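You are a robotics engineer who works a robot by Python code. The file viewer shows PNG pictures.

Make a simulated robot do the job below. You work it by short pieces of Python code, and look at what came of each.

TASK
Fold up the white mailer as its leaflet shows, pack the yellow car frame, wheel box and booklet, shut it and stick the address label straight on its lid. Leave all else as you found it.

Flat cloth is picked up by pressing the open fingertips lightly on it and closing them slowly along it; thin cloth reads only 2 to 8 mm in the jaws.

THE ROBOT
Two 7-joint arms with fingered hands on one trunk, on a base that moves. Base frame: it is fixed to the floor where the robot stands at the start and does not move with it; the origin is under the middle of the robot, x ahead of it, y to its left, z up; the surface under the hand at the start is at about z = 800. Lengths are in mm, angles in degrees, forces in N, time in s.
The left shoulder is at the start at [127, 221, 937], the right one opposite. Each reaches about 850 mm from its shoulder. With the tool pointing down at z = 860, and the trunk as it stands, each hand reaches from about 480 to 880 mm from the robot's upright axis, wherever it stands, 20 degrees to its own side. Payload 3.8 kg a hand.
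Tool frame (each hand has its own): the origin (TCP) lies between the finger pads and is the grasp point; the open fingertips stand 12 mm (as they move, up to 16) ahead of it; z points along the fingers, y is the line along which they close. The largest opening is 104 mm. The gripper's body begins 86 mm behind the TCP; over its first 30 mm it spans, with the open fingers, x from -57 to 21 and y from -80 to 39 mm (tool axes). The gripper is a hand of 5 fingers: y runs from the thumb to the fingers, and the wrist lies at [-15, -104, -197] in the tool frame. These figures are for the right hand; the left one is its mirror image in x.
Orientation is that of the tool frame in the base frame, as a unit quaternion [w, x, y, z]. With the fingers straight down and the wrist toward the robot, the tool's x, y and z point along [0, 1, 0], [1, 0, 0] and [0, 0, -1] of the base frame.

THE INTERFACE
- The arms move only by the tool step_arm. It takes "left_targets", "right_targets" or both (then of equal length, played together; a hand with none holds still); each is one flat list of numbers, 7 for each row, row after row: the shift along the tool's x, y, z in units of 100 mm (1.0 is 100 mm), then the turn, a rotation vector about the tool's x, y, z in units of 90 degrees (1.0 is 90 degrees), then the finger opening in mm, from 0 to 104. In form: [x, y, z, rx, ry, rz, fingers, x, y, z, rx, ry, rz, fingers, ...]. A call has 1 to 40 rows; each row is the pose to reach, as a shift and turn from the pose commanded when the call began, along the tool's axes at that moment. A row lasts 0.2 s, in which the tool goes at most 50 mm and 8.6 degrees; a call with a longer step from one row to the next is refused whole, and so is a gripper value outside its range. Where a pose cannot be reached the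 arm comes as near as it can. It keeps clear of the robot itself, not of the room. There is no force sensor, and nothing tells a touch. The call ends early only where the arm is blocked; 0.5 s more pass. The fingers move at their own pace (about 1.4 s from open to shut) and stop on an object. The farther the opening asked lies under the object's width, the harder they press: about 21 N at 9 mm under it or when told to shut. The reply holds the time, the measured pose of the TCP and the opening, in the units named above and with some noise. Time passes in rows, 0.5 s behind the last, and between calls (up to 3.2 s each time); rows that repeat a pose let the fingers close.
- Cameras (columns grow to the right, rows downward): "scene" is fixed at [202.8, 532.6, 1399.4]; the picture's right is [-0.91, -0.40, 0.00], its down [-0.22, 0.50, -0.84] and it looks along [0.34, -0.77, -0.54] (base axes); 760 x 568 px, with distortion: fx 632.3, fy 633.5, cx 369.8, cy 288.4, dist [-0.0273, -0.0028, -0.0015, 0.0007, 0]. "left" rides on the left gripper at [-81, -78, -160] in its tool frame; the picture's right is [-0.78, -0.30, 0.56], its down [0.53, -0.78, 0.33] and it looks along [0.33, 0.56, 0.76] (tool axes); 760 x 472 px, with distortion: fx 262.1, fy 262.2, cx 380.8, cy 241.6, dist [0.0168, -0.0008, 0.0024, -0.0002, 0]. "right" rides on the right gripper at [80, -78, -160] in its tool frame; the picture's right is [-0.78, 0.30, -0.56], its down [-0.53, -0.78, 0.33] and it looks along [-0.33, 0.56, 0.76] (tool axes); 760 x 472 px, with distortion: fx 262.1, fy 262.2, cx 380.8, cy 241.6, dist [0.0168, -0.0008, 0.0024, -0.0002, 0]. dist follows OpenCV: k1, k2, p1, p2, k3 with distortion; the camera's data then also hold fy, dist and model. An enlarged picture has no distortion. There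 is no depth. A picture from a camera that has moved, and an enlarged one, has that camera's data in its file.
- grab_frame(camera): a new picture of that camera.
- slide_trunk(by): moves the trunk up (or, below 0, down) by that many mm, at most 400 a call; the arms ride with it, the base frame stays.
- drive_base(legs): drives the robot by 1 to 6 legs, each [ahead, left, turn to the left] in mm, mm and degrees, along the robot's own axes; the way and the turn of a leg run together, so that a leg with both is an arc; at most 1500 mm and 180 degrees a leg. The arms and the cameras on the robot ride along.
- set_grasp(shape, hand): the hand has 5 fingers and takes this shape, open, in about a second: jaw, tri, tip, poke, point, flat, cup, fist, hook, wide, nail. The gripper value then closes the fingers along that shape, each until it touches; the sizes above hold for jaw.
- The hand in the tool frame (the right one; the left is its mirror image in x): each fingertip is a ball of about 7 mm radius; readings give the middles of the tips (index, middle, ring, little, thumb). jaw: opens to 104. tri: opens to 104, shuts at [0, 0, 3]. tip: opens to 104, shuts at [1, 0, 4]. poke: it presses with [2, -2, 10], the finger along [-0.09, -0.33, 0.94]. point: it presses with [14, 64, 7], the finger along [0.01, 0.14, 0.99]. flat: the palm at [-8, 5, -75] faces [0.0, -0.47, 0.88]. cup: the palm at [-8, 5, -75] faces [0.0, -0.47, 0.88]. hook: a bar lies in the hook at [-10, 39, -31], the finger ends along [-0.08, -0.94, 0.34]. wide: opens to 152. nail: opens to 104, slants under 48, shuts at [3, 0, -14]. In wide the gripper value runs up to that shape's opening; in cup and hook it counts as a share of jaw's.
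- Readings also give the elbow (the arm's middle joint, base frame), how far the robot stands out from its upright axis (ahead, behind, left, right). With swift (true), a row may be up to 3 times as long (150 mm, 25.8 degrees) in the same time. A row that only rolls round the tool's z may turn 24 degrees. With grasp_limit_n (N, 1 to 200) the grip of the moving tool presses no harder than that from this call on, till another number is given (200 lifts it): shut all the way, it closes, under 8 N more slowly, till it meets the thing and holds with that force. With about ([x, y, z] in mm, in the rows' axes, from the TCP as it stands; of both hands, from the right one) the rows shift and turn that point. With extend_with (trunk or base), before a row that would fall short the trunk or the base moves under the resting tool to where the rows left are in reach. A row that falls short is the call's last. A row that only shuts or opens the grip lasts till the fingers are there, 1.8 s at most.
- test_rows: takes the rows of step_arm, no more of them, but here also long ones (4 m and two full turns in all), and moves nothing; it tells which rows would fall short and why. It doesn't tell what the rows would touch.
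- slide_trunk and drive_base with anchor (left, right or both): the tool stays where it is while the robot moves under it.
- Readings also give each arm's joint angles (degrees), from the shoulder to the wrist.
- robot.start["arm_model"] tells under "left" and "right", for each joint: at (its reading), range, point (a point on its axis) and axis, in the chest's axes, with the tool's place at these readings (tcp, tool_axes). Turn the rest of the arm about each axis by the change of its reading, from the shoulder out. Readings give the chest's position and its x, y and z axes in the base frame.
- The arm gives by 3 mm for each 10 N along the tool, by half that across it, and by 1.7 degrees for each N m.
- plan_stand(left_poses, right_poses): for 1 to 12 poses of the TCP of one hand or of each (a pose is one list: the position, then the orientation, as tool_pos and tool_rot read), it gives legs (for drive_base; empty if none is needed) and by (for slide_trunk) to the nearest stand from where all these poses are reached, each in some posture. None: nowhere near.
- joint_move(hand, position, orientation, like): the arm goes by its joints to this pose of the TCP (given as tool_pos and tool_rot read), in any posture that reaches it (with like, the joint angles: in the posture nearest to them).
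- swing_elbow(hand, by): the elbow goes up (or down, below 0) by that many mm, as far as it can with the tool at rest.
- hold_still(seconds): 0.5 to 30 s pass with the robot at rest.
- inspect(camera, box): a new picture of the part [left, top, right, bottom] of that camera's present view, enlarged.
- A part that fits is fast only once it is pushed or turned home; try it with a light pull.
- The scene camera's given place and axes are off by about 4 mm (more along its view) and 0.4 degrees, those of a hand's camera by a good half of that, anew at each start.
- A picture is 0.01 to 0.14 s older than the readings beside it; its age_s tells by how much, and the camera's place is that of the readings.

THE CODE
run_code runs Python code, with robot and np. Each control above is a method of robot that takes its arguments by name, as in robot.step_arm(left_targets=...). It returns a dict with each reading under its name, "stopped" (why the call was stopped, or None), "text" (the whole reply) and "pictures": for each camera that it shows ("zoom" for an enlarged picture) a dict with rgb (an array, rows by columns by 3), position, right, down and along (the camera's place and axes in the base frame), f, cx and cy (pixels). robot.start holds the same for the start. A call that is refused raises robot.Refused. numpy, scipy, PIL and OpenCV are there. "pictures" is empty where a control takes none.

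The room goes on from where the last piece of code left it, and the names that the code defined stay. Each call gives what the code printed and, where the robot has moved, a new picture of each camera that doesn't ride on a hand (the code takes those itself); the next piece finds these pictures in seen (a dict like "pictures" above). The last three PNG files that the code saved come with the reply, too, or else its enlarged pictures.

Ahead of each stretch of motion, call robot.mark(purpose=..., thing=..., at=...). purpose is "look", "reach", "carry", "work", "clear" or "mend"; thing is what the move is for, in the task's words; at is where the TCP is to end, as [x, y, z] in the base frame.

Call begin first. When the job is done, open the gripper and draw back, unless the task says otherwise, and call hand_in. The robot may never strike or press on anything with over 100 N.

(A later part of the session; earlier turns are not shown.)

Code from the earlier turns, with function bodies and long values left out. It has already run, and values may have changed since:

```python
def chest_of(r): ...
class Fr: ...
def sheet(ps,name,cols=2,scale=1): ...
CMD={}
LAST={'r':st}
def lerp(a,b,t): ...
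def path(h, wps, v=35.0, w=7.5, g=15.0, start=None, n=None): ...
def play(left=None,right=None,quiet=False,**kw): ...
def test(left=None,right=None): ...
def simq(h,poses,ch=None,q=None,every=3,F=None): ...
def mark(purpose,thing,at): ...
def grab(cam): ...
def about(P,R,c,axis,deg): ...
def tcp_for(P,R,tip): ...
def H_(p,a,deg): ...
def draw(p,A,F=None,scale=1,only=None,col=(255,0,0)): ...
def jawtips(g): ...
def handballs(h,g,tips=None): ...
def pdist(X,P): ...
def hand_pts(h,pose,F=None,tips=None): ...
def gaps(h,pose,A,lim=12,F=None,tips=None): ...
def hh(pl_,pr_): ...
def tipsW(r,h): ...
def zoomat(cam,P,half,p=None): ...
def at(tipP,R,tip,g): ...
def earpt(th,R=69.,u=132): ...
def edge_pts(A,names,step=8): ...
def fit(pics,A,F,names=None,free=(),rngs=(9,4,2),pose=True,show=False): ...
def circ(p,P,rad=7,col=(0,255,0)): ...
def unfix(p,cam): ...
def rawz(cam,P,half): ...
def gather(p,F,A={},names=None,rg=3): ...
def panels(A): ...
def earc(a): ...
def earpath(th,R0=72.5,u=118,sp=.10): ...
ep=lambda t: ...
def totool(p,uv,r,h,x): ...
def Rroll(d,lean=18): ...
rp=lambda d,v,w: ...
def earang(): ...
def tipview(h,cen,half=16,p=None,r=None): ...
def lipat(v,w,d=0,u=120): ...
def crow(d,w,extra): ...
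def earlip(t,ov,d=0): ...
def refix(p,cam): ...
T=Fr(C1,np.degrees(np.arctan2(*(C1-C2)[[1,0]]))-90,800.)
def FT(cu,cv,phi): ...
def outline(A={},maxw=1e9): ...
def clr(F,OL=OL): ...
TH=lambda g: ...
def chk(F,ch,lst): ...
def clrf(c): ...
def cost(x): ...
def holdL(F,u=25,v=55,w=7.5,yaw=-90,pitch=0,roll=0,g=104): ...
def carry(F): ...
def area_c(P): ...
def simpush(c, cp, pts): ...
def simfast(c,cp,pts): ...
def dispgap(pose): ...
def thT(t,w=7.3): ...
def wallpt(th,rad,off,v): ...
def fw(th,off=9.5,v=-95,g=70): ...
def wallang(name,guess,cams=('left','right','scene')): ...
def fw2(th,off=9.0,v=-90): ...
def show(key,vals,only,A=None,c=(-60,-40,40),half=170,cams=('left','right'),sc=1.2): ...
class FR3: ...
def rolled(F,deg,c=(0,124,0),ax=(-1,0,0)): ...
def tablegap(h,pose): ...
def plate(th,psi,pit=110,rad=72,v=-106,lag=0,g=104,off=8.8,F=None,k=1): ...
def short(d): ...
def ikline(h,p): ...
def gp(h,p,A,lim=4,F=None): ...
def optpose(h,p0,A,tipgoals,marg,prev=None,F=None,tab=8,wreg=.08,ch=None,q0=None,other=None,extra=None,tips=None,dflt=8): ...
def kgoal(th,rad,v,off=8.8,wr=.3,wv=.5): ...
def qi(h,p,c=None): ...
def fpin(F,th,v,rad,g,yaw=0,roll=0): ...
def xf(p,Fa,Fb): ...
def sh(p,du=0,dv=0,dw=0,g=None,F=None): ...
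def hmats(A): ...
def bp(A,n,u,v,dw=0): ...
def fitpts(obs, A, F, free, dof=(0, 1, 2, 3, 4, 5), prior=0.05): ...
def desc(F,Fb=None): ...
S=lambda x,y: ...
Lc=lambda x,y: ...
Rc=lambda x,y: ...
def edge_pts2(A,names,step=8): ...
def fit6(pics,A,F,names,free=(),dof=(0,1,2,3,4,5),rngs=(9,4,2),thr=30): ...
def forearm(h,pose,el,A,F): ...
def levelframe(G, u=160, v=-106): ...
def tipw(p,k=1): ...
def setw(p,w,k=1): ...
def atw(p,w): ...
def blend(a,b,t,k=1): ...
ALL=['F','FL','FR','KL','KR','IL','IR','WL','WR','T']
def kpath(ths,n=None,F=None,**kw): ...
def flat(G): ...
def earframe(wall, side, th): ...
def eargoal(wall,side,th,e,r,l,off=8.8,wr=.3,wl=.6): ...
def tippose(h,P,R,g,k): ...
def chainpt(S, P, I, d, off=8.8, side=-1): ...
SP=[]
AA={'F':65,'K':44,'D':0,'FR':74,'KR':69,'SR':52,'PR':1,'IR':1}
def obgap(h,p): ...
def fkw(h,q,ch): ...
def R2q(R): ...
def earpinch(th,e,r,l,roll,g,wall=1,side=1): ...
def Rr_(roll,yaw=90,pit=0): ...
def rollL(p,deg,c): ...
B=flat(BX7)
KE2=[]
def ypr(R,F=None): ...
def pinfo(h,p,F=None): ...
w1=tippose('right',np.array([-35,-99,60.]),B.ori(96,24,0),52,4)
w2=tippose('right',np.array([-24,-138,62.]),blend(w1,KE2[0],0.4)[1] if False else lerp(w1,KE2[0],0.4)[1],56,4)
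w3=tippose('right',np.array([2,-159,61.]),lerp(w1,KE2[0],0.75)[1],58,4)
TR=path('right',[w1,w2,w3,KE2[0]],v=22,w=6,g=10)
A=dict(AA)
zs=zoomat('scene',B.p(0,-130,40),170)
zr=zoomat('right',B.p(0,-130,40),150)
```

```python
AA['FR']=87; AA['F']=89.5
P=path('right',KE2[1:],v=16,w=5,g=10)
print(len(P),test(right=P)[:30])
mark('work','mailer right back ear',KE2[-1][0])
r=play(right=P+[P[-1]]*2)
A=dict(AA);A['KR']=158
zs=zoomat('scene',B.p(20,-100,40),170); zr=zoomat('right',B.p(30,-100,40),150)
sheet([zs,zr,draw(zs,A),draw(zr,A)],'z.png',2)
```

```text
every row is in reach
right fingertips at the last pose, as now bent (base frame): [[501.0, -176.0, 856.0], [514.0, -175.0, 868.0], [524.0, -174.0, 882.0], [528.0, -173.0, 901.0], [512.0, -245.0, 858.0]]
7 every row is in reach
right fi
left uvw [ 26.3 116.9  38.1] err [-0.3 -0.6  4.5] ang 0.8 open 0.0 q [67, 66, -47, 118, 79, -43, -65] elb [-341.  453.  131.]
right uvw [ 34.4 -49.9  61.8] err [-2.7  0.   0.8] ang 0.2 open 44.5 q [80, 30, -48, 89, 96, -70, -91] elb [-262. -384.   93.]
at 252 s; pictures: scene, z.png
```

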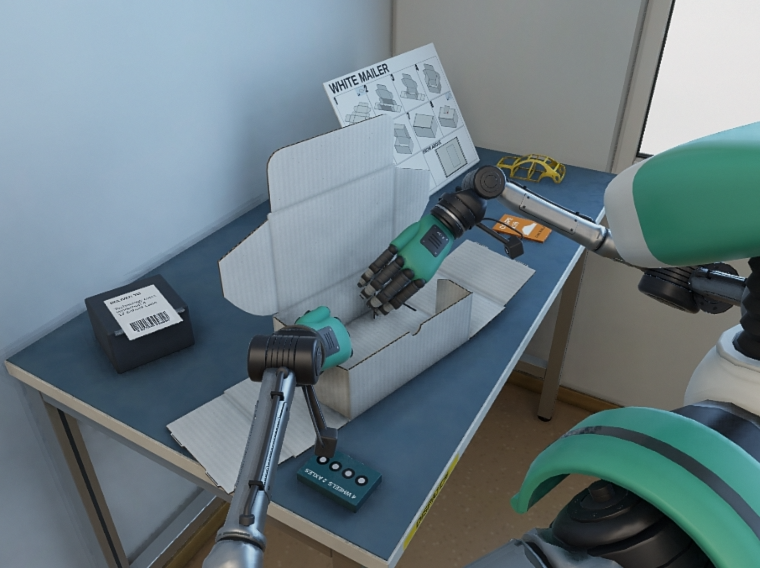

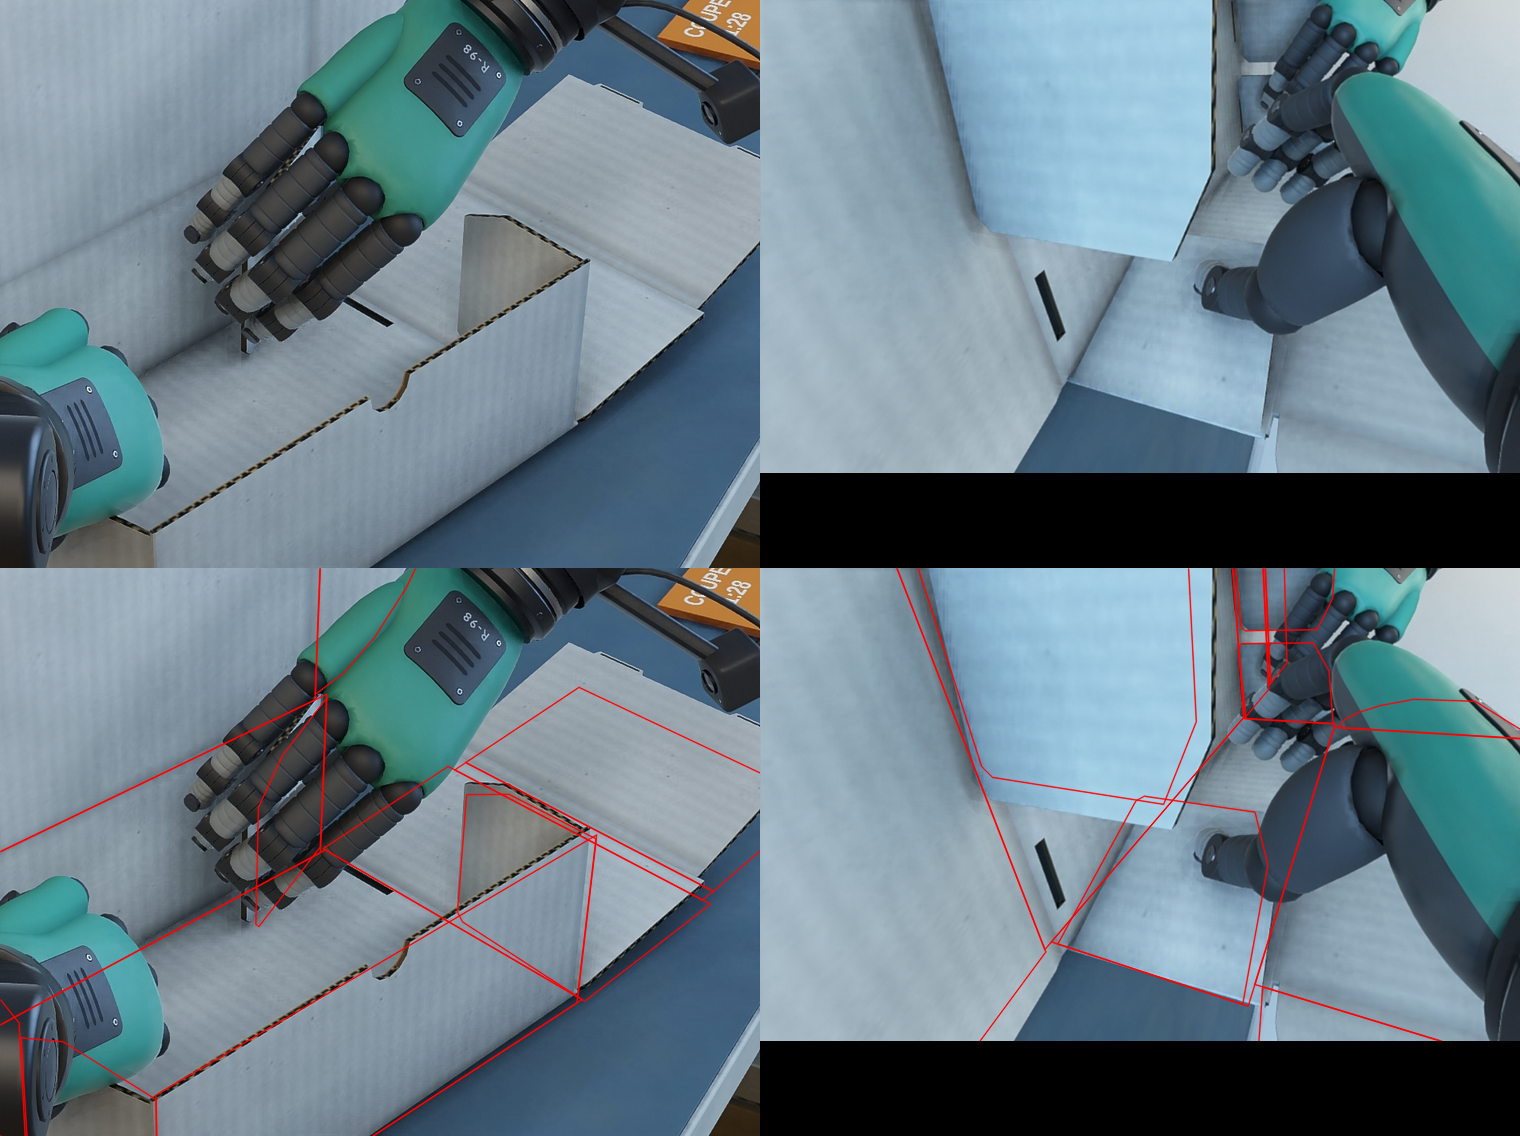

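```python
print(ALL)
zs=zoomat('scene',B.p(0,-220,20),150)
A=dict(AA);A['KR']=160
im=zs
for s,c in zip((8,12,16),((255,0,0),(0,255,0),(0,0,255))):
    A['SR']=s
    q=dict(zs); 
    im=draw(q if s==8 else dict(zs,rgb=(im['rgb'] if isinstance(im,dict) else im)),A,only=['SR','PR','IR'],col=c)
sheet([zs,im],'z.png',2)
```

```text
['F', 'FL', 'FR', 'KL', 'KR', 'IL', 'IR', 'WL', 'WR', 'T']
at 252 s; pictures: z.png
```

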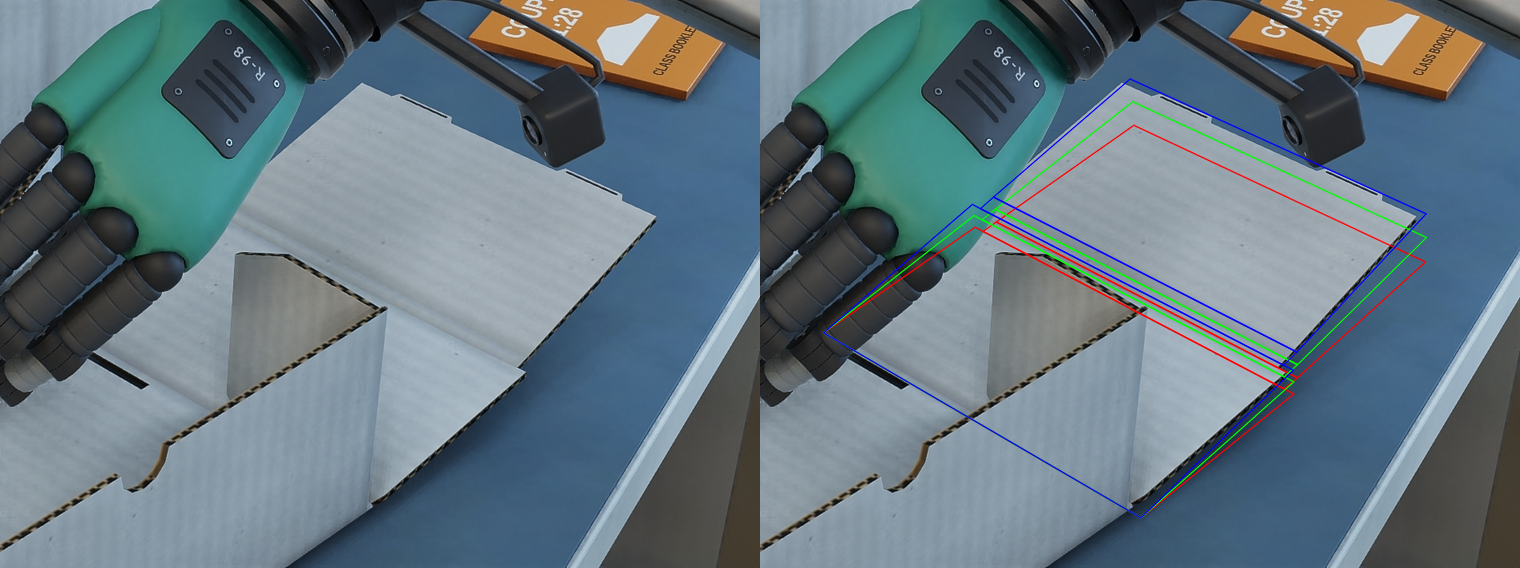

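```python
A=dict(AA);A.update(KR=160,SR=15,F=90)
pics=[zoomat('scene',B.p(0,0,100),330),grab('right'),grab('left')]
res=fit6(pics,A,B,['F','FR','IL','IR','WL','WR','T'],('SR','F','K'),dof=(0,1,5),rngs=(9,4,2))
print(res if not isinstance(res,tuple) else [type(x) for x in res])
try:
    print(SP and len(SP))
    for p in SP: print(*pinfo('right',p))
except Exception as e: print(e)
```

```text
fit6 n [130, 20, 33] med 0.61 [ 0.5  3.5  0.3  0.4 -1.   0.4] {'SR': 15.4, 'F': 89.0, 'K': 91.4}
[<class 'FR3'>, <class 'dict'>]
9
P [-115.0, -279.0, 21.0] head 64 y [0.24, 0.47, 0.85] z [0.38, 0.76, -0.53] g 60 thumb [-124.0, -295.0, -12.0] idx [-111.0, -256.0, 51.0] mid [-95.0, -263.0, 50.0]
P [-114.0, -278.0, 47.0] head 64 y [0.24, 0.47, 0.85] z [0.38, 0.76, -0.53] g 60 thumb [-122.0, -294.0, 13.0] idx [-110.0, -255.0, 76.0] mid [-94.0, -262.0, 76.0]
P [-106.0, -264.0, 86.0] head 66 y [0.23, 0.51, 0.83] z [0.34, 0.75, -0.56] g 60 thumb [-114.0, -282.0, 53.0] idx [-102.0, -240.0, 114.0] mid [-87.0, -247.0, 114.0]
P [-92.0, -234.0, 122.0] head 70 y [0.22, 0.6, 0.77] z [0.27, 0.72, -0.64] g 60 thumb [-100.0, -255.0, 91.0] idx [-89.0, -207.0, 148.0] mid [-73.0, -213.0, 148.0]
P [-75.0, -191.0, 149.0] head 74 y [0.22, 0.73, 0.64] z [0.18, 0.62, -0.77] g 60 thumb [-83.0, -217.0, 123.0] idx [-72.0, -160.0, 170.0] mid [-55.0, -164.0, 170.0]
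P [-59.0, -141.0, 161.0] head 78 y [0.19, 0.86, 0.47] z [0.1, 0.46, -0.88] g 58 thumb [-66.0, -171.0, 142.0] idx [-57.0, -107.0, 175.0] mid [-41.0, -110.0, 175.0]
P [-46.0, -88.0, 155.0] head 80 y [0.17, 0.95, 0.28] z [0.05, 0.27, -0.96] g 54 thumb [-52.0, -121.0, 143.0] idx [-46.0, -54.0, 161.0] mid [-29.0, -57.0, 160.0]
P [-37.0, -53.0, 134.0] head 80 y [0.18, 0.98, 0.1] z [0.02, 0.1, -0.99] g 48 thumb [-42.0, -84.0, 128.0] idx [-37.0, -21.0, 133.0] mid [-20.0, -24.0, 133.0]
P [-33.0, -39.0, 113.0] head 80 y [0.18, 0.98, 0.0] z [0.0, 0.0, -1.0] g 44 thumb [-38.0, -68.0, 110.0] idx [-33.0, -9.0, 109.0] mid [-17.0, -12.0, 109.0]
at 252 s; pictures: 858_zoom.png
```

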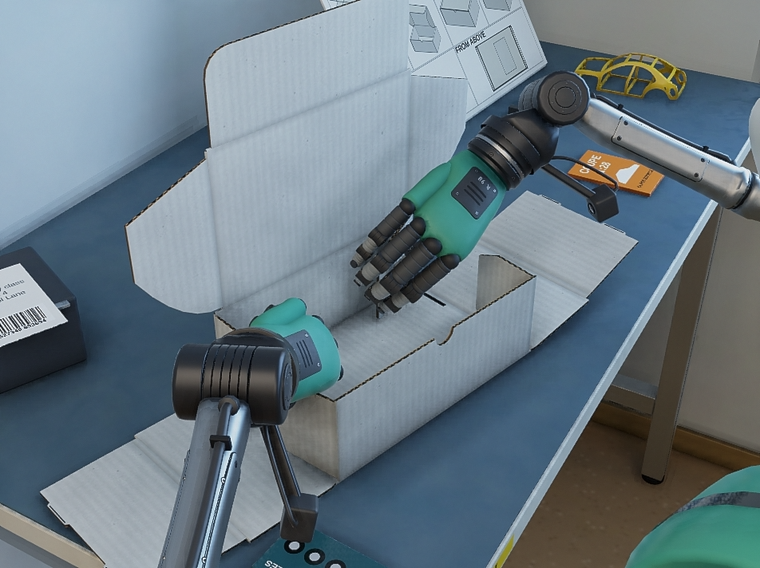

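```python
Bn,An=res
print(desc(Bn,B))
B=Bn
AA.update(SR=15.4,F=89,K=91.4,PR=0,IR=0,KR=88)
print(chainpt(15.4,0,0,84,0),chainpt(15.4,0,0,68,8.8),chainpt(90,0,0,68,8.8))
ch=chest_of(LAST['r'])
for pit in (35,42,50,58):
  for g in (40,60):
    v,w=chainpt(15.4,0,0,70,15)
    p=tippose('right',np.array([-5,v,w]),B.ori(80,pit,0),g,4)
    print(pit,g,gp('right',p,AA,10),tablegap('right',p),qi('right',p))
```

```text
origin [0.5 3.5 0. ] rot(u,v,w) [0.  0.  0.3]
None
(np.float64(-298.32640138341003), np.float64(49.47976798287163)) (np.float64(-285.2377687495482), np.float64(36.74683054582252)) (np.float64(-133.3), np.float64(165.89999999999998))
Traceback (most recent call last):
  File "code149", line 11, in <module>
    p=tippose('right',np.array([-5,v,w]),B.ori(80,pit,0),g,4)
                                         ^^^^^
AttributeError: 'FR3' object has no attribute 'ori'
at 252 s; pictures: none, as the robot has not moved
```

```python
B=flat(Bn); print(B.O,B.ang)
for pit in (35,42,50,58):
  for g in (40,60):
    v,w=chainpt(15.4,0,0,70,15)
    p=tippose('right',np.array([-5,v,w]),B.ori(80,pit,0),g,4)
    print(pit,g,gp('right',p,AA,10),tablegap('right',p),qi('right',p))
```

```text
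[ 495.53048078 -147.09279897  800.        ] -23.112658876370848
35 40 {'th-IR': -6} (23, 'th') ([60, 18, 12, 74, 85, -108, -65], 0, [-301.0, -353.0, 20.0])
35 60 {'th-IR': -8} (23, 'th') ([60, 18, 11, 75, 85, -108, -64], 0, [-300.0, -350.0, 21.0])
42 40 {'th-IR': -3} (23, 'th') ([59, 16, 16, 72, 88, -109, -67], 0, [-302.0, -344.0, 15.0])
42 60 {'th-IR': -6} (23, 'th') ([59, 16, 16, 73, 88, -108, -66], 0, [-300.0, -342.0, 16.0])
50 40 {'th-IR': -1} (23, 'th') ([59, 14, 22, 69, 90, -110, -69], 0, [-301.0, -334.0, 11.0])
50 60 {'th-IR': -3} (23, 'th') ([59, 13, 21, 70, 90, -109, -67], 0, [-300.0, -332.0, 11.0])
58 40 {'th-IR': 2} (21, 'wrist') ([59, 11, 27, 66, 92, -111, -70], 0, [-299.0, -324.0, 9.0])
58 60 {'th-IR': -1} (23, 'th') ([59, 11, 26, 67, 93, -110, -69], 0, [-298.0, -322.0, 9.0])
at 252 s; pictures: none, as the robot has not moved
```

```python
am=robot.start['arm_model']['right']
print(am.keys() if isinstance(am,dict) else type(am))
try:
    print([j['range'] for j in am['joints']])
except Exception as e: print(am)
def Rxu(deg):
    a=np.radians(deg);c,s=np.cos(a),np.sin(a)
    return np.array([[1,0,0],[0,c,-s],[0,s,c]])
v,w=chainpt(15.4,0,0,76,14)
for hd in (50,60,70,80):
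  for pit in (48,56,62):
    p=tippose('right',np.array([0,v,w]),B.ori(hd,pit,0),40,4)
    q=qi('right',p)
    print(hd,pit,gp('right',p,AA,10),tablegap('right',p),q, forearm('right',p,B.p(*q[2]),AA,B))
```

```text
dict_keys(['at', 'range', 'point', 'axis', 'slides', 'tcp', 'tool_axes'])
{'at': [33.0, 86.12, 53.92, 107.67, 94.64, -115.17, 16.08], 'range': [[-66.0, 170.0], [-23.0, 147.0], [-147.0, 147.0], [2.0, 144.0], [-164.0, 164.0], [-115.0, 115.0], [-172.0, 172.0]], 'point': [[39.6, -152.0, 0.2], [39.6, -221.0, 0.2], [42.8, -308.4, -4.8], [51.9, -513.9, 13.1], [57.7, -516.2, 122.0], [66.8, -460.3, 337.7], [115.2, -460.3, 311.5]], 'axis': [[-0.0001, -1.0, 0.0001], [-0.8385, 0.0, -0.545], [0.0368, -0.9977, -0.0566], [-0.9978, -0.0398, 0.0523], [0.0407, 0.2507, 0.9672], [0.1322, -0.9608, 0.2435], [0.8791, 0.0001, -0.4767]], 'slides': [False, False, False, False, False, False, False], 'tcp': [243.7, -445.3, 201.6], 'tool_axes': [[-0.0002, 1.0, 0.0], [0.9097, 0.0002, 0.4152], [0.4152, 0.0, -0.9097]]}
50 48 {'th-IR': -2} (26, 'th') ([37, 22, 16, 99, 91, -73, -54], 0, [-396.0, -367.0, -38.0]) {}
50 56 {'th-IR': 0} (26, 'th') ([35, 16, 21, 98, 94, -74, -61], 0, [-397.0, -339.0, -51.0]) {}
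50 62 {'th-IR': 2} (8, 'wrist') ([40, 2, 32, 96, 87, -85, -65], 0, [-370.0, -278.0, -54.0]) {}
60 48 {'th-IR': -1} (26, 'th') ([46, 13, 22, 89, 86, -91, -60], 0, [-348.0, -331.0, -29.0]) {}
60 56 {'th-IR': 1} (26, 'th') ([46, 9, 27, 88, 89, -92, -64], 0, [-347.0, -312.0, -35.0]) {}
60 62 {'th-IR': 2} (8, 'wrist') ([46, 6, 31, 86, 91, -94, -67], 0, [-345.0, -297.0, -37.0]) {}
70 48 {'th-IR': 0} (26, 'th') ([53, 14, 21, 79, 89, -101, -64], 0, [-322.0, -337.0, -7.0]) {}
70 56 {'th-IR': 2} (26, 'th') ([53, 11, 27, 76, 91, -102, -67], 0, [-321.0, -322.0, -12.0]) {}
70 62 {'th-IR': 3} (8, 'wrist') ([53, 8, 30, 74, 93, -103, -69], 0, [-319.0, -311.0, -14.0]) {}
80 48 {'th-IR': 0} (26, 'th') ([61, 15, 21, 67, 89, -110, -69], 0, [-296.0, -339.0, 19.0]) {}
80 56 {'th-IR': 2} (26, 'th') ([61, 12, 26, 64, 91, -111, -71], 0, [-294.0, -329.0, 16.0]) {}
80 62 {'th-IR': 3} (8, 'wrist') ([61, 11, 29, 61, 93, -112, -72], 0, [-292.0, -324.0, 15.0]) {}
at 252 s; pictures: none, as the robot has not moved
```

```python
def armtab(h,p,elB,F=None):
    F=F or B
    wr=p[0]+p[1]@(np.array([-15,-104,-197])*(np.array([-1,1,1]) if h=='left' else 1))
    e=F.p(*elB); best=1e9
    for t in np.linspace(0,1,25):
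        q=e+(wr-e)*t; rad=55-20*min(1,t*2)
        u,v,w=T.inv(q)
        du=max(0-u,u-650,0); dv=max(v-0,-1165-v,0); dw=max(w,-30-w,0)
        best=min(best,np.sqrt(du*du+dv*dv+dw*dw)-rad)
    return round(best)
def cp(S,P,I,d,off=8.8,u=0,side=-1):
    v,w=chainpt(S,P,I,d,off,side); return np.array([u,v,w])
def RU(hd,pit):  # heading first, then a tilt about the box's u axis (pit>0: fingers point to +v)
    R0=B.R.T@B.ori(hd,0,0)
    return B.R@Rxu(pit)@R0
print(np.round(B.R.T@RU(90,50),2),np.round(B.R.T@B.ori(90,50,0),2))
def st(S,P,I,**k):
    A=dict(AA);A.update(SR=S,PR=P,IR=I); 
    if S>60: A.update(FR=90,KR=90)
    A.update(k); return A
steps=[]
# retreat from the back ear
r1=tippose('right',np.array([30,-100,64.]),KE2[4][1],48,4)
r2=tippose('right',np.array([20,-150,95.]),lerp(KE2[2],(KE2[2][0],B.ori(85,30,0),40),0.6)[1],46,4)
r3=tippose('right',np.array([5,-270,92.]),B.ori(72,44,0),42,4)
r4=tippose('right',np.array([0,-318,58.]),B.ori(68,50,0),40,4)
r5=tippose('right',np.array([0,-314,33.]),B.ori(68,52,0),40,4)
r6=tippose('right',cp(15.4,0,0,77,15),B.ori(68,52,0),40,4)
RET=path('right',[r1,r2,r3,r4,r5],v=30,w=7,g=10)
print(len(RET))
qs=simq('right',RET,every=1)
print(qs if not isinstance(qs,list) else qs[:2])
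for p in RET: print(*pinfo('right',p)[10:12],gp('right',p,st(15.4,0,0,KR=90),8),tablegap('right',p),obgap('right',p))
```

```text
[[-1.    0.   -0.  ]
 [ 0.    0.64  0.77]
 [ 0.    0.77 -0.64]] [[-1.    0.    0.  ]
 [ 0.    0.64  0.77]
 [ 0.    0.77 -0.64]]
13
0 [78, 33, -46, 92, 98, -68, -85] 0.0 0.0 [-275. -396.   91.]
1 [76, 35, -44, 94, 100, -67, -79] 0.0 0.0 [-284. -407.   88.]
2 [77, 36, -42, 92, 103, -69, -75] 0.0 0.0 [-284. -409.   92.]
3 [78, 36, -41, 89, 106, -71, -70] 0.0 0.0 [-284. -412.   97.]
4 [78, 37, -40, 87, 108, -72, -66] 0.0 0.0 [-284. -415.  101.]
5 [78, 38, -39, 85, 111, -73, -62] 0.0 0.0 [-287. -420.  103.]
6 [75, 41, -35, 86, 115, -72, -63] 0.0 0.0 [-304. -435.   95.]
7 [71, 44, -31, 85, 120, -72, -63] 0.0 0.0 [-321. -447.   90.]
8 [67, 47, -27, 84, 124, -72, -64] 0.0 0.0 [-337. -457.   85.]
9 [63, 49, -24, 83, 128, -71, -64] 0.0 0.0 [-352. -465.   81.]
10 [58, 51, -20, 81, 131, -71, -68] 0.0 0.0 [-367. -470.   73.]
11 [53, 51, -16, 79, 134, -72, -73] 0.0 0.0 [-380. -472.   64.]
12 [49, 49, -15, 77, 136, -72, -78] 0.0 0.0 [-386. -466.   50.]
[ 49.30887014  49.11607602 -14.78166184  77.31957978 135.94021851
 -72.26086109 -77.75745336]
thumb [40.0, -91.0, 61.0] {'th-KR': 7} (53, 'th') {}
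thumb [30.0, -102.0, 65.0] {'th-KR': 1} (57, 'th') {}
thumb [27.0, -115.0, 73.0] {'th-KR': -7} (65, 'th') {}
thumb [25.0, -127.0, 80.0] {'th-KR': -3} (72, 'th') {}
thumb [22.0, -140.0, 88.0] {} (80, 'th') {}
thumb [19.0, -155.0, 95.0] {} (87, 'th') {}
thumb [16.0, -183.0, 94.0] {} (86, 'th') {}
thumb [12.0, -211.0, 93.0] {} (85, 'th') {}
thumb [9.0, -239.0, 92.0] {} (84, 'th') {}
thumb [5.0, -266.0, 92.0] {} (84, 'th') {}
thumb [3.0, -290.0, 78.0] {} (70, 'th') {}
thumb [0.0, -314.0, 61.0] {} (53, 'th') {}
thumb [0.0, -314.0, 33.0] {} (25, 'th') {}
at 252 s; pictures: none, as the robot has not moved
```

```python
RET=path('right',[r1,r2,r3,r4],v=32,w=7,g=10)
print(len(RET),test(right=RET)[:25])
mark('reach','mailer right side wall',r4[0])
r=play(right=RET)
A=st(15.4,0,0,KR=88)
zs=zoomat('scene',B.p(0,-200,30),190); zr=grab('right')
sheet([zs,zr,draw(zs,A),draw(zr,A)],'z.png',2)
```

```text
every row is in reach
right fingertips at the last pose, as now bent (base frame): [[392.0, -408.0, 901.0], [404.0, -420.0, 901.0], [414.0, -434.0, 905.0], [419.0, -451.0, 913.0], [368.0, -440.0, 856.0]]
12 every row is in reach
rig
left uvw [ 26.4 112.9  38.1] err [-0.3 -0.9  4.5] ang 0.8 open 0.0 q [67, 66, -47, 119, 79, -43, -65] elb [-339.  450.  130.]
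right uvw [   5.5 -303.3   84.1] err [-0.5 -0.1  3. ] ang 0.5 open 39.8 q [53, 52, -17, 79, 136, -71, -74] elb [-385. -478.   62.]
at 255 s; pictures: scene, z.png
```

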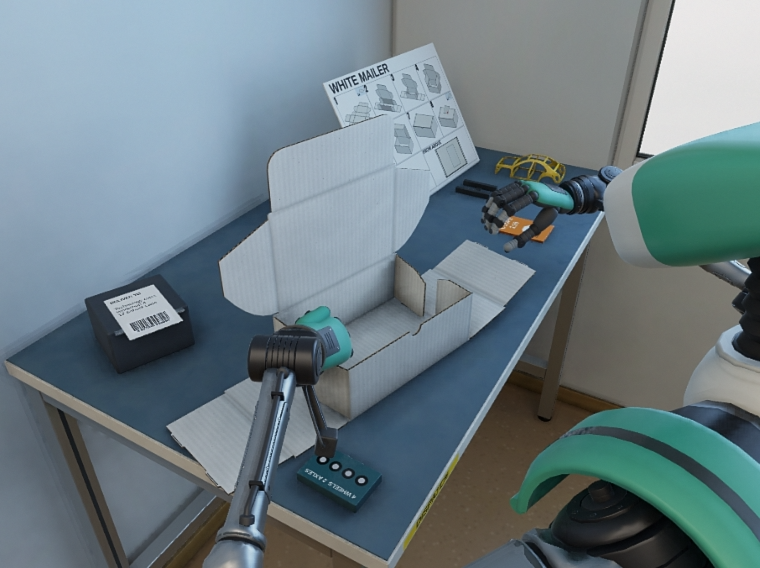

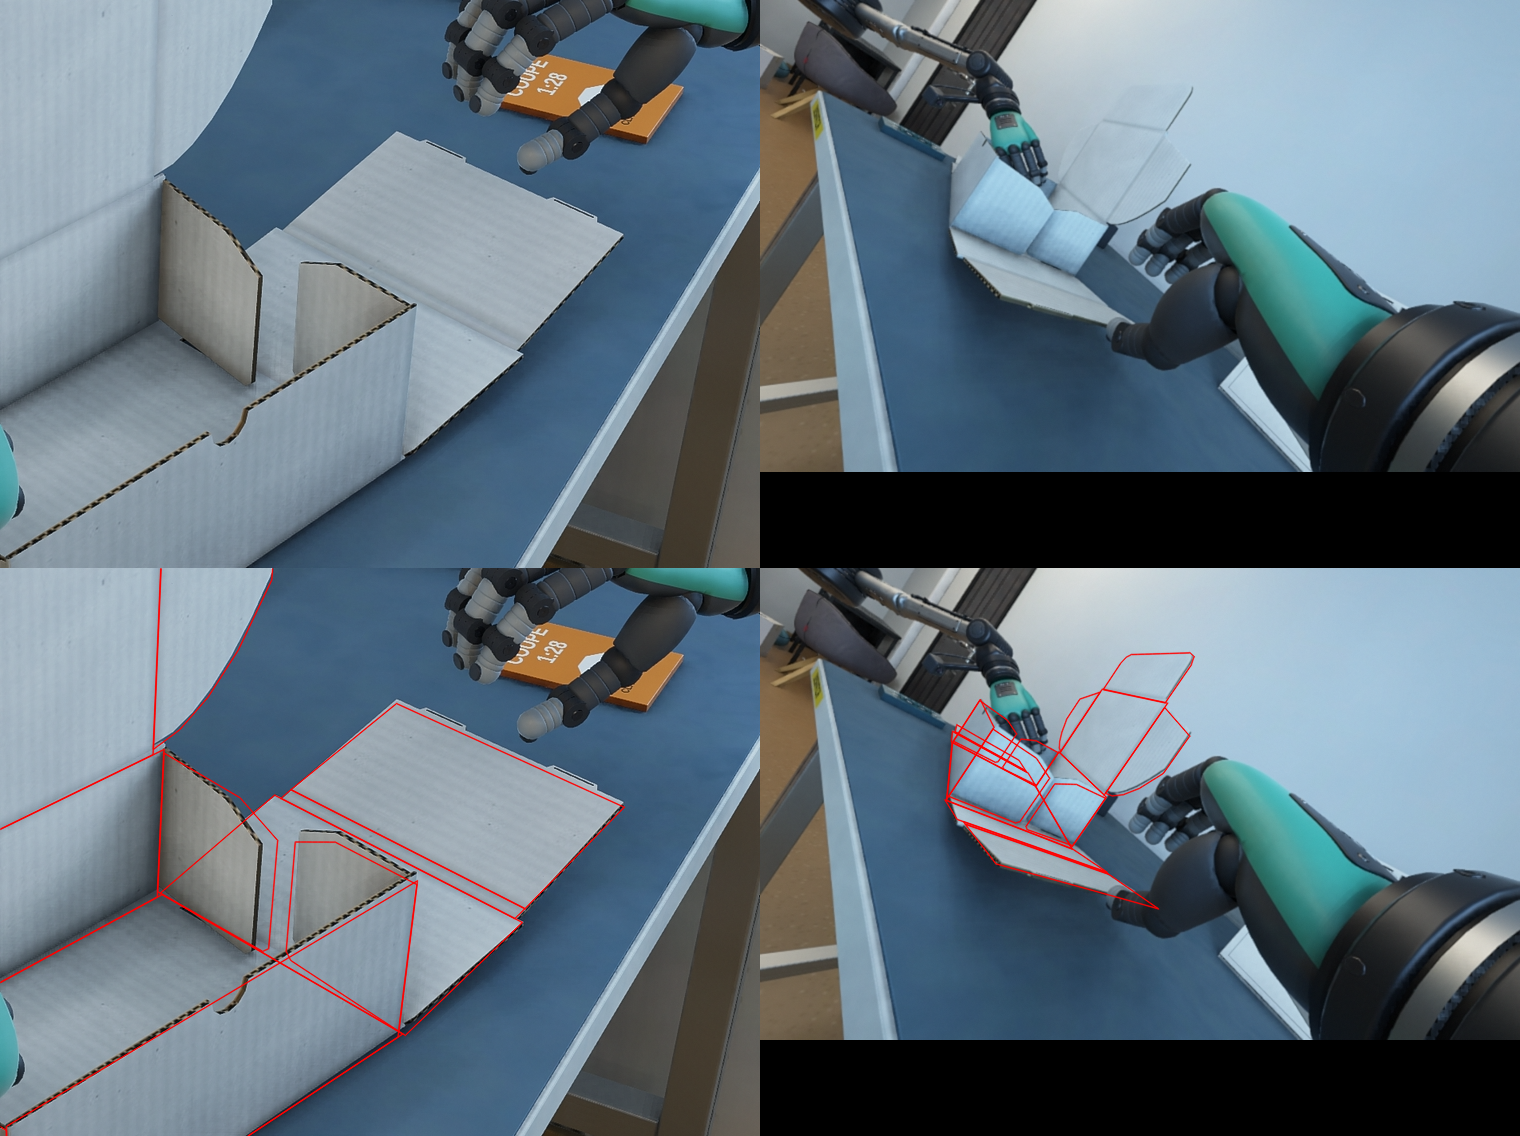

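```python
AA.update(SR=16,KR=97,FR=87,F=90)
pn=panels(AA)
print(pn.keys())
for k in ('IR','SR','PR','WR','KR','FR'):
    print(k,np.round(pn[k] if not isinstance(pn[k],tuple) else pn[k][0],1).tolist())
zr=zoomat('right',B.p(70,-150,130),130); zs=zoomat('scene',B.p(70,-150,130),150)
sheet([zs,zr,draw(zs,AA),draw(zr,AA)],'z.png',2)
```

```text
dict_keys(['base', 'F', 'K', 'D', 'T', 'FL', 'KL', 'WL', 'SL', 'PL', 'IL', 'FR', 'KR', 'WR', 'SR', 'PR', 'IR'])
IR [[-76.3, -217.1, 28.1], [76.3, -217.1, 28.1], [73.8, -298.2, 51.3], [-73.8, -298.2, 51.3]]
SR [[-80.8, -124.5, 1.5], [80.8, -124.5, 1.5], [80.8, -209.4, 25.9], [-80.8, -209.4, 25.9]]
PR [[-76.3, -209.4, 25.9], [76.3, -209.4, 25.9], [76.3, -217.1, 28.1], [-76.3, -217.1, 28.1]]
WR [[77.1, -113.5, 92.8], [73.5, -113.5, 238.4], [74.2, -191.8, 211.3], [75.5, -191.8, 158.1], [76.2, -170.7, 127.0], [76.7, -150.6, 107.9], [77.0, -131.5, 96.9]]
KR [[79.2, -121.0, 5.0], [77.2, -121.0, 87.8], [28.0, -114.9, 83.6], [3.9, -111.9, 70.5], [5.4, -111.9, 6.7], [9.0, -112.4, 3.3]]
FR [[-79.3, -121.0, 5.0], [-79.3, -121.0, 87.8], [-29.7, -123.6, 84.8], [-5.1, -124.9, 72.3], [-5.1, -124.9, 8.5], [-8.6, -124.7, 5.0]]
at 255 s; pictures: z.png
```

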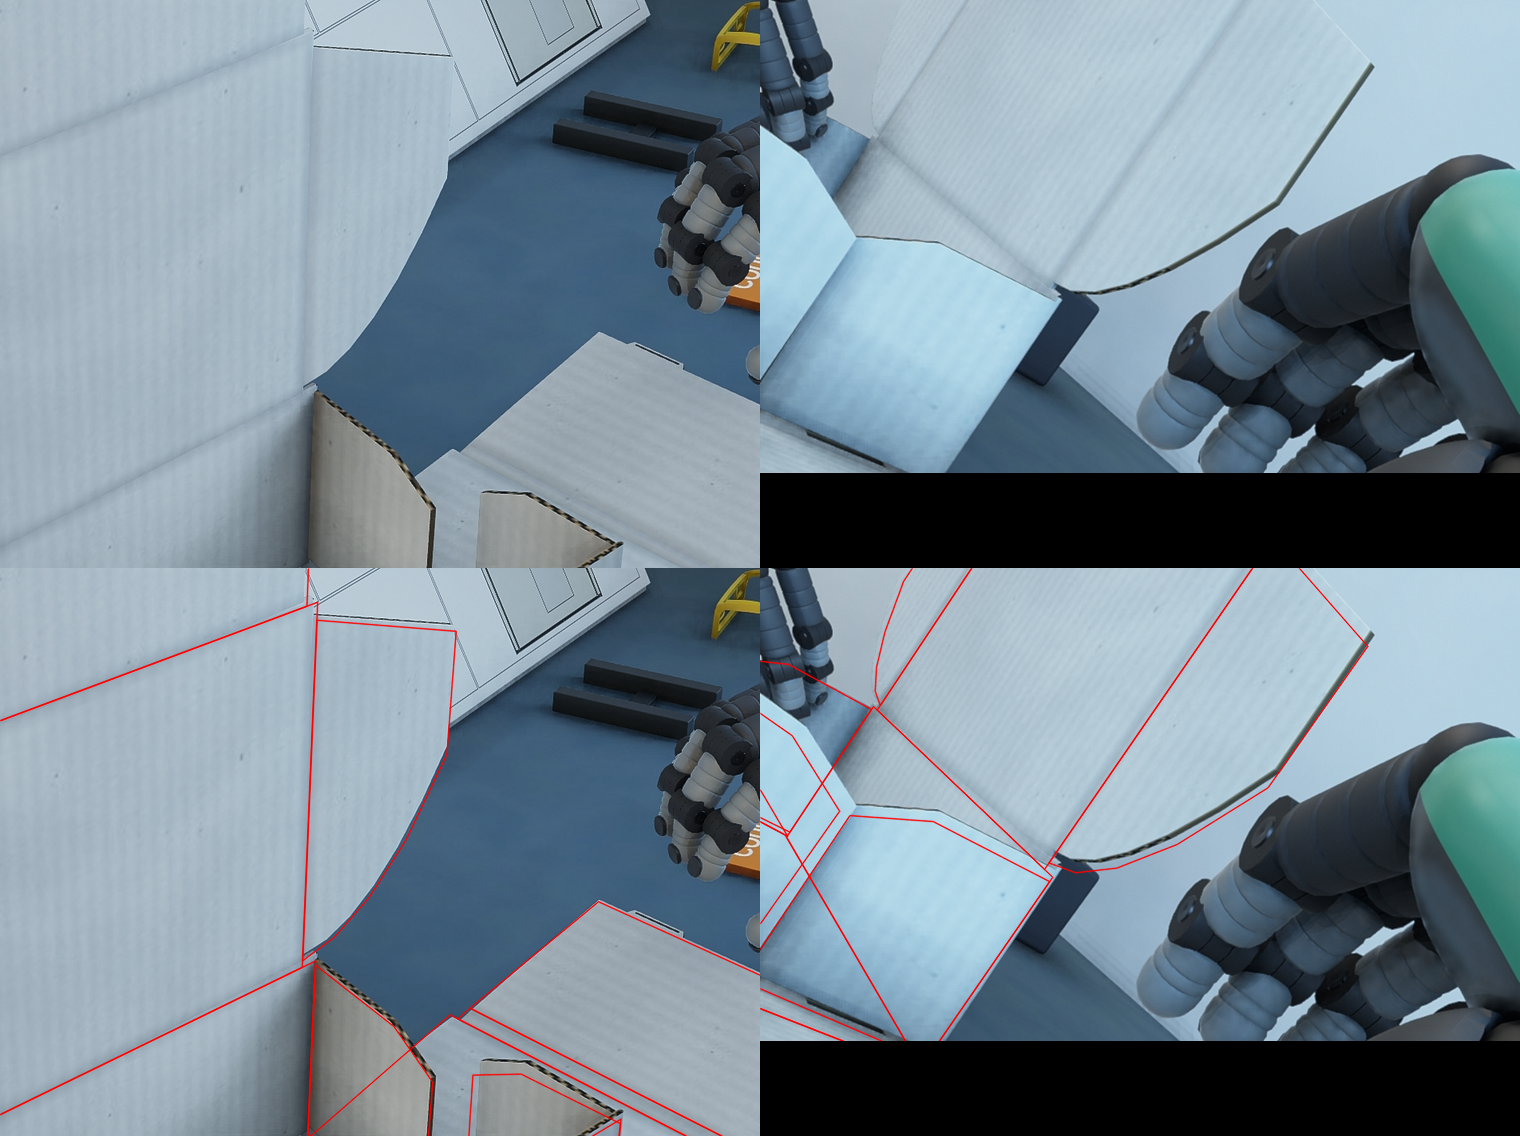

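```python
pics=[zoomat('scene',B.p(0,0,120),300),zoomat('right',B.p(20,-100,110),260),grab('left')]
A=dict(AA);A.update(WR=0,WL=0,T=0)
G,An=fit6(pics,A,B,ALL,('SR','F','K','D','FR','KR','WR'),dof=(0,1,2,3,4,5),rngs=(12,6,3,2))
print(desc(G,B),{k:round(v,1) for k,v in An.items()})
sheet([draw(pics[0],An,G),draw(pics[1],An,G)],'z.png',2)
```

```text
fit6 n [162, 76, 47] med 0.55 [ 0.7 -2.   1.5 -1.   0.4  0.1 -2.8 -2.8  2.8 -3.4 -0.9  0.7 -0.9] {'SR': 13.2, 'F': 87.2, 'K': 94.2, 'D': -3.4, 'FR': 86.1, 'KR': 97.7, 'WR': -0.9}
origin [ 0.7 -2.   1.5] rot(u,v,w) [-1.   0.4  0.1]
None {'F': np.float64(87.2), 'K': np.float64(94.2), 'D': np.float64(-3.4), 'FR': np.float64(86.1), 'KR': np.float64(97.7), 'SR': np.float64(13.2), 'PR': 0, 'IR': 0, 'FL': 88, 'KL': 93, 'WR': np.float64(-0.9), 'WL': 0, 'T': 0}
at 255 s; pictures: z.png
```

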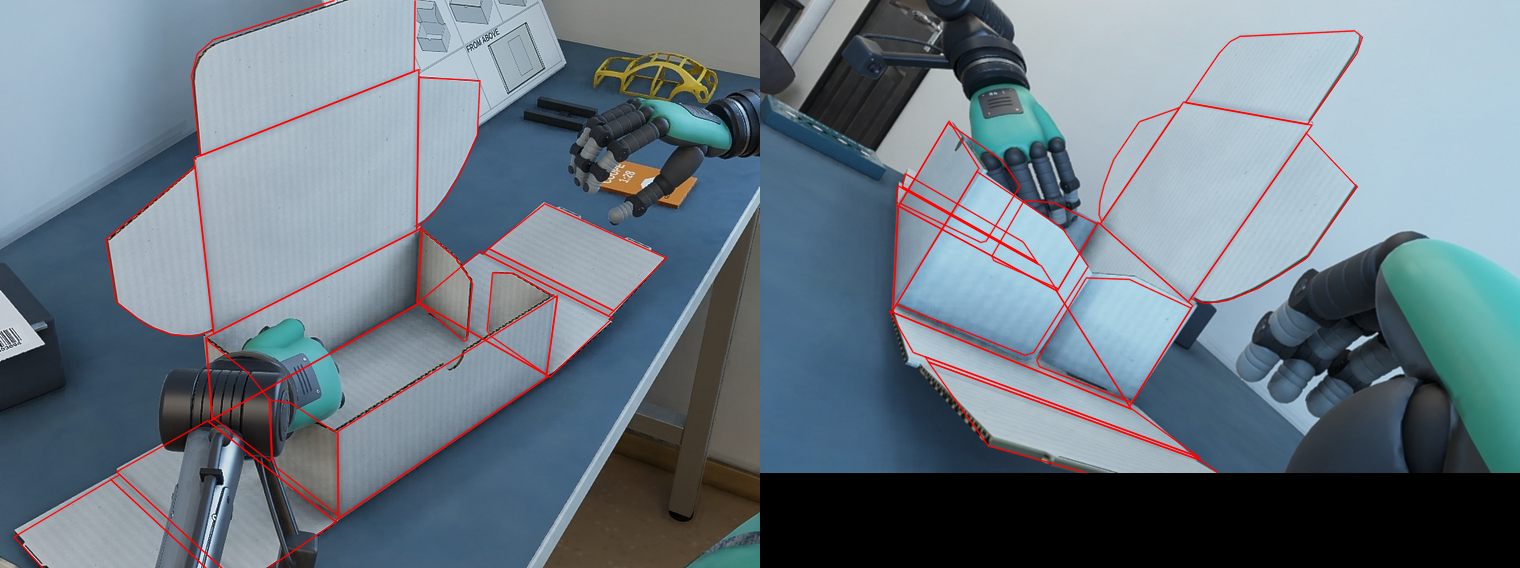

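```python
def rotB(p,axis,deg,c,F=None):
    F=F or B
    from scipy.spatial.transform import Rotation as Ro
    a=F.R@np.array(axis,float); Rm=Ro.from_rotvec(a/np.linalg.norm(a)*np.radians(deg)).as_matrix()
    C=F.p(*c)
    return (C+Rm@(p[0]-C),Rm@p[1],p[2])
L1=rotB(CMD['left'],(0,-1,0),3.0,(-30,118,85))
print(np.round(B.inv(CMD['left'][0]),1),np.round(B.inv(L1[0]),1))
r5=tippose('right',np.array([3,-314,34.]),B.ori(68,52,0),40,4)
r6=tippose('right',cp(16,0,0,76,14,u=3),B.ori(68,52,0),40,4)
print(B.inv(r6[0]),cp(16,0,0,76,14))
PR_=path('right',[r5,r6],v=14,w=7,g=10)
PL_=path('left',[L1],n=len(PR_))
print(len(PR_),len(PL_))
mark('reach','mailer right side wall',r6[0])
r=play(left=PL_,right=PR_)
pics=[zoomat('scene',B.p(0,0,120),300),zoomat('right',B.p(20,-100,110),260),grab('left')]
A=dict(AA);A.update(WR=0,WL=0,T=0,K=89,F=88)
G,An=fit6(pics,A,B,ALL,('SR','F','K','FR','KR'),dof=(0,1,2,3,4,5),rngs=(12,6,3,2))
print(desc(G,B),{k:round(float(v),1) for k,v in An.items()})
sheet([pics[0],pics[1],draw(pics[0],An,G),draw(pics[1],An,G)],'z.png',2)
```

```text
[ 26.6 113.8  33.6] [ 29.3 113.8  36.7]
[   8.68561783 -279.91191524   59.30914532] [   0.         -293.98431319   35.63465266]
4 4
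left uvw [ 27.4 114.1  40.7] err [-1.9  0.3  4. ] ang 1.4 open 0.0 q [66, 67, -47, 120, 77, -41, -65] elb [-344.  448.  128.]
right uvw [   7.2 -280.8   60.9] err [-1.5 -0.9  1.6] ang 0.2 open 39.8 q [49, 49, -16, 81, 136, -69, -76] elb [-383. -467.   51.]
fit6 n [158, 82, 53] med 0.60 [  1.3  -2.4   1.7  -1.    0.8   0.1  -3.   -2.1   0.6   3.2 -16.5] {'SR': 13.0, 'F': 85.9, 'K': 89.6, 'FR': 90.2, 'KR': 80.5}
origin [ 1.3 -2.4  1.7] rot(u,v,w) [-1.   0.8  0.1]
None {'F': 85.9, 'K': 89.6, 'D': 0.0, 'FR': 90.2, 'KR': 80.5, 'SR': 13.0, 'PR': 0.0, 'IR': 0.0, 'FL': 88.0, 'KL': 93.0, 'WR': 0.0, 'WL': 0.0, 'T': 0.0}
at 257 s; pictures: scene, z.png
```

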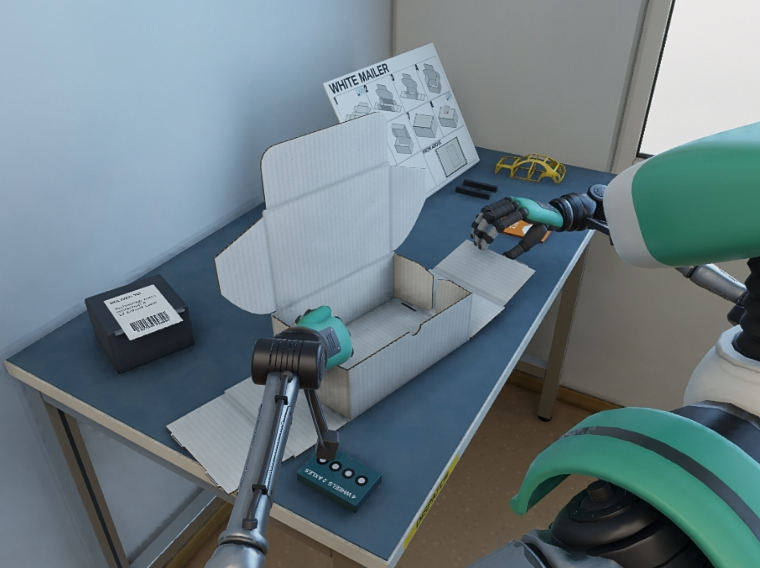

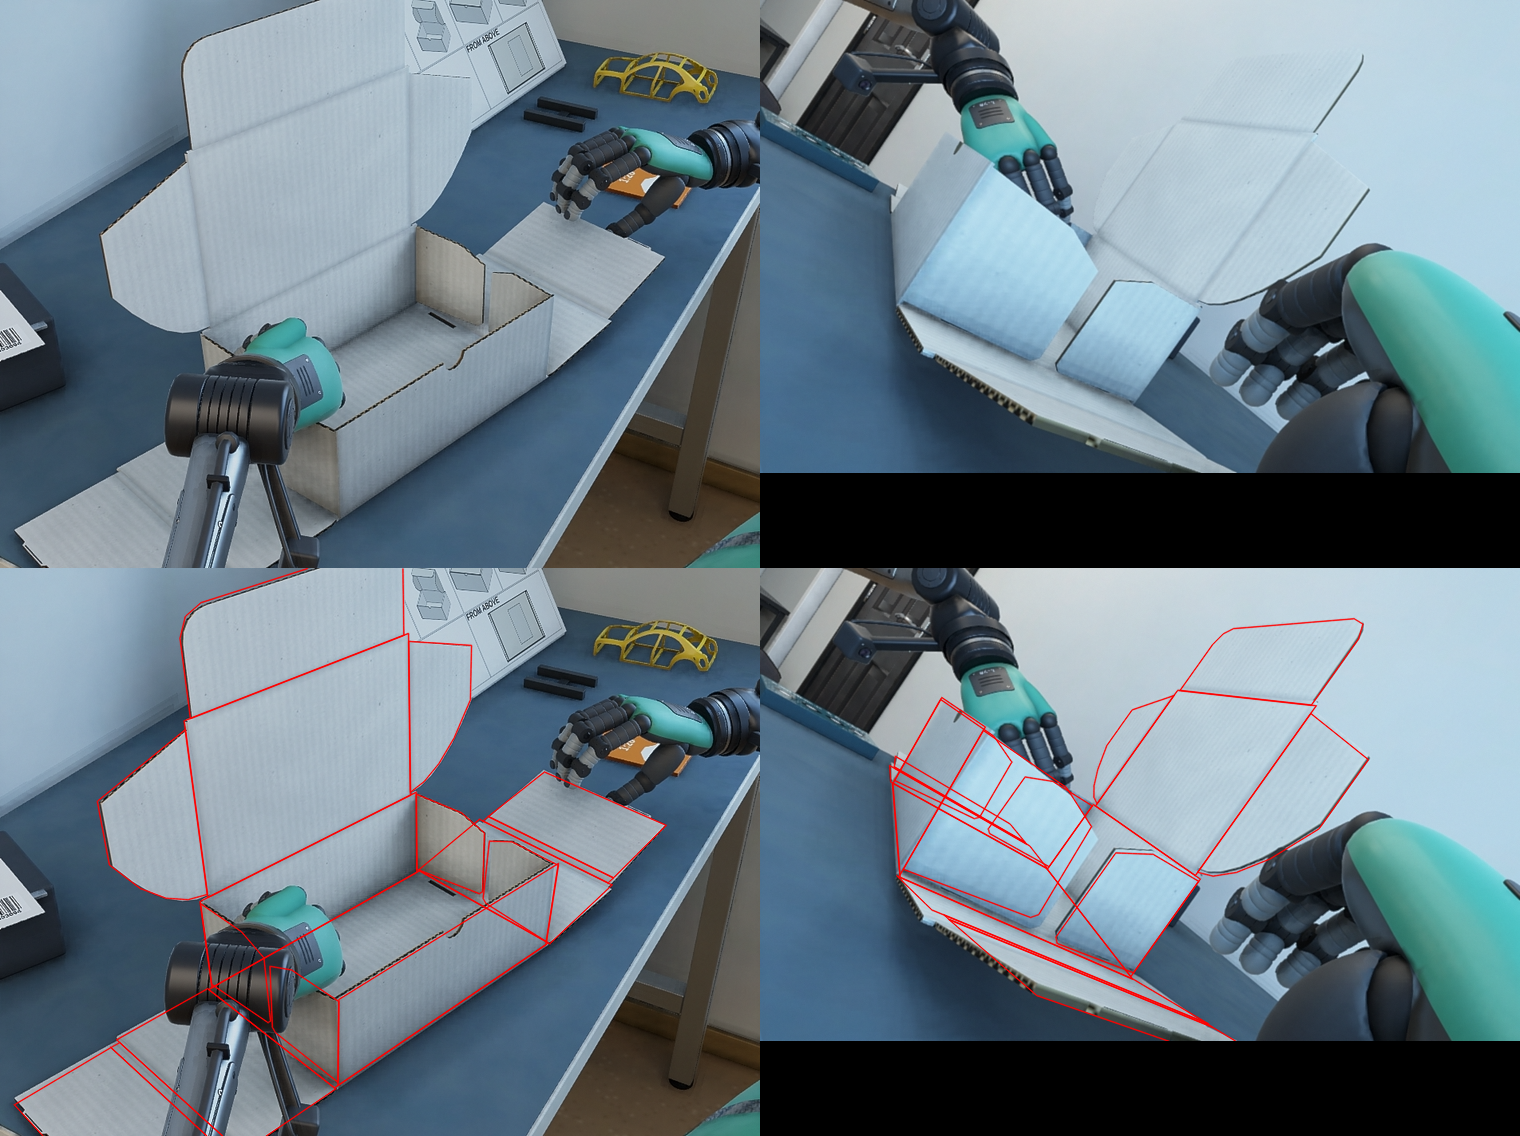

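```python
AA.update(K=88.8,F=87,FR=90,KR=82)
PH1=[]
for S,d,hd,pit in [(24,74,69,52),(36,71,72,52),(48,67,75,52),(60,64,78,52),(72,60,81,53),(82,57,84,54),(90,55,86,55)]:
    P_=cp(S,0,0,d,8.8,u=3)+np.array([0,-1.5,2.5])
    p=tippose('right',P_,B.ori(hd,pit,0),40,4); PH1.append(p)
    print(S,np.round(P_),gp('right',p,st(S,0,0,KR=90),6),obgap('right',p))
P=path('right',PH1,v=18,w=5)
simq('right',P,every=3)
print(test(right=P)[:25])
```

```text
24 [   3. -285.   65.] {'th-IR': -4} {}
36 [   3. -267.   95.] {'th-IR': -2} {}
48 [   3. -242.  120.] {'th-IR': -1} {}
60 [   3. -214.  139.] {'th-IR': -1} {}
72 [   3. -183.  150.] {'th-IR': 0} {}
82 [   3. -156.  155.] {'th-IR': 0} {}
90 [   3. -135.  155.] {'th-IR': 1} {}
0 [51, 49, -17, 81, 135, -69, -74] 0.0 0.0 [-380. -465.   53.]
3 [58, 48, -19, 83, 134, -70, -68] 0.0 0.0 [-359. -462.   66.]
6 [65, 44, -23, 83, 133, -71, -63] 0.0 0.0 [-333. -449.   75.]
9 [70, 39, -27, 82, 132, -71, -61] 0.0 0.0 [-307. -427.   77.]
11 [72, 34, -29, 81, 132, -71, -62] 0.0 0.0 [-291. -407.   75.]
every row is in reach
right fingertips at the last pose, as now bent (base frame): [[453.0, -240.0, 1000.0], [469.0, -248.0, 1000.0], [482.0, -258.0, 1003.0], [491.0, -272.0, 1012.0], [444.0, -271.0, 956.0]]
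every row is in reach
rig
at 257 s; pictures: scene
```

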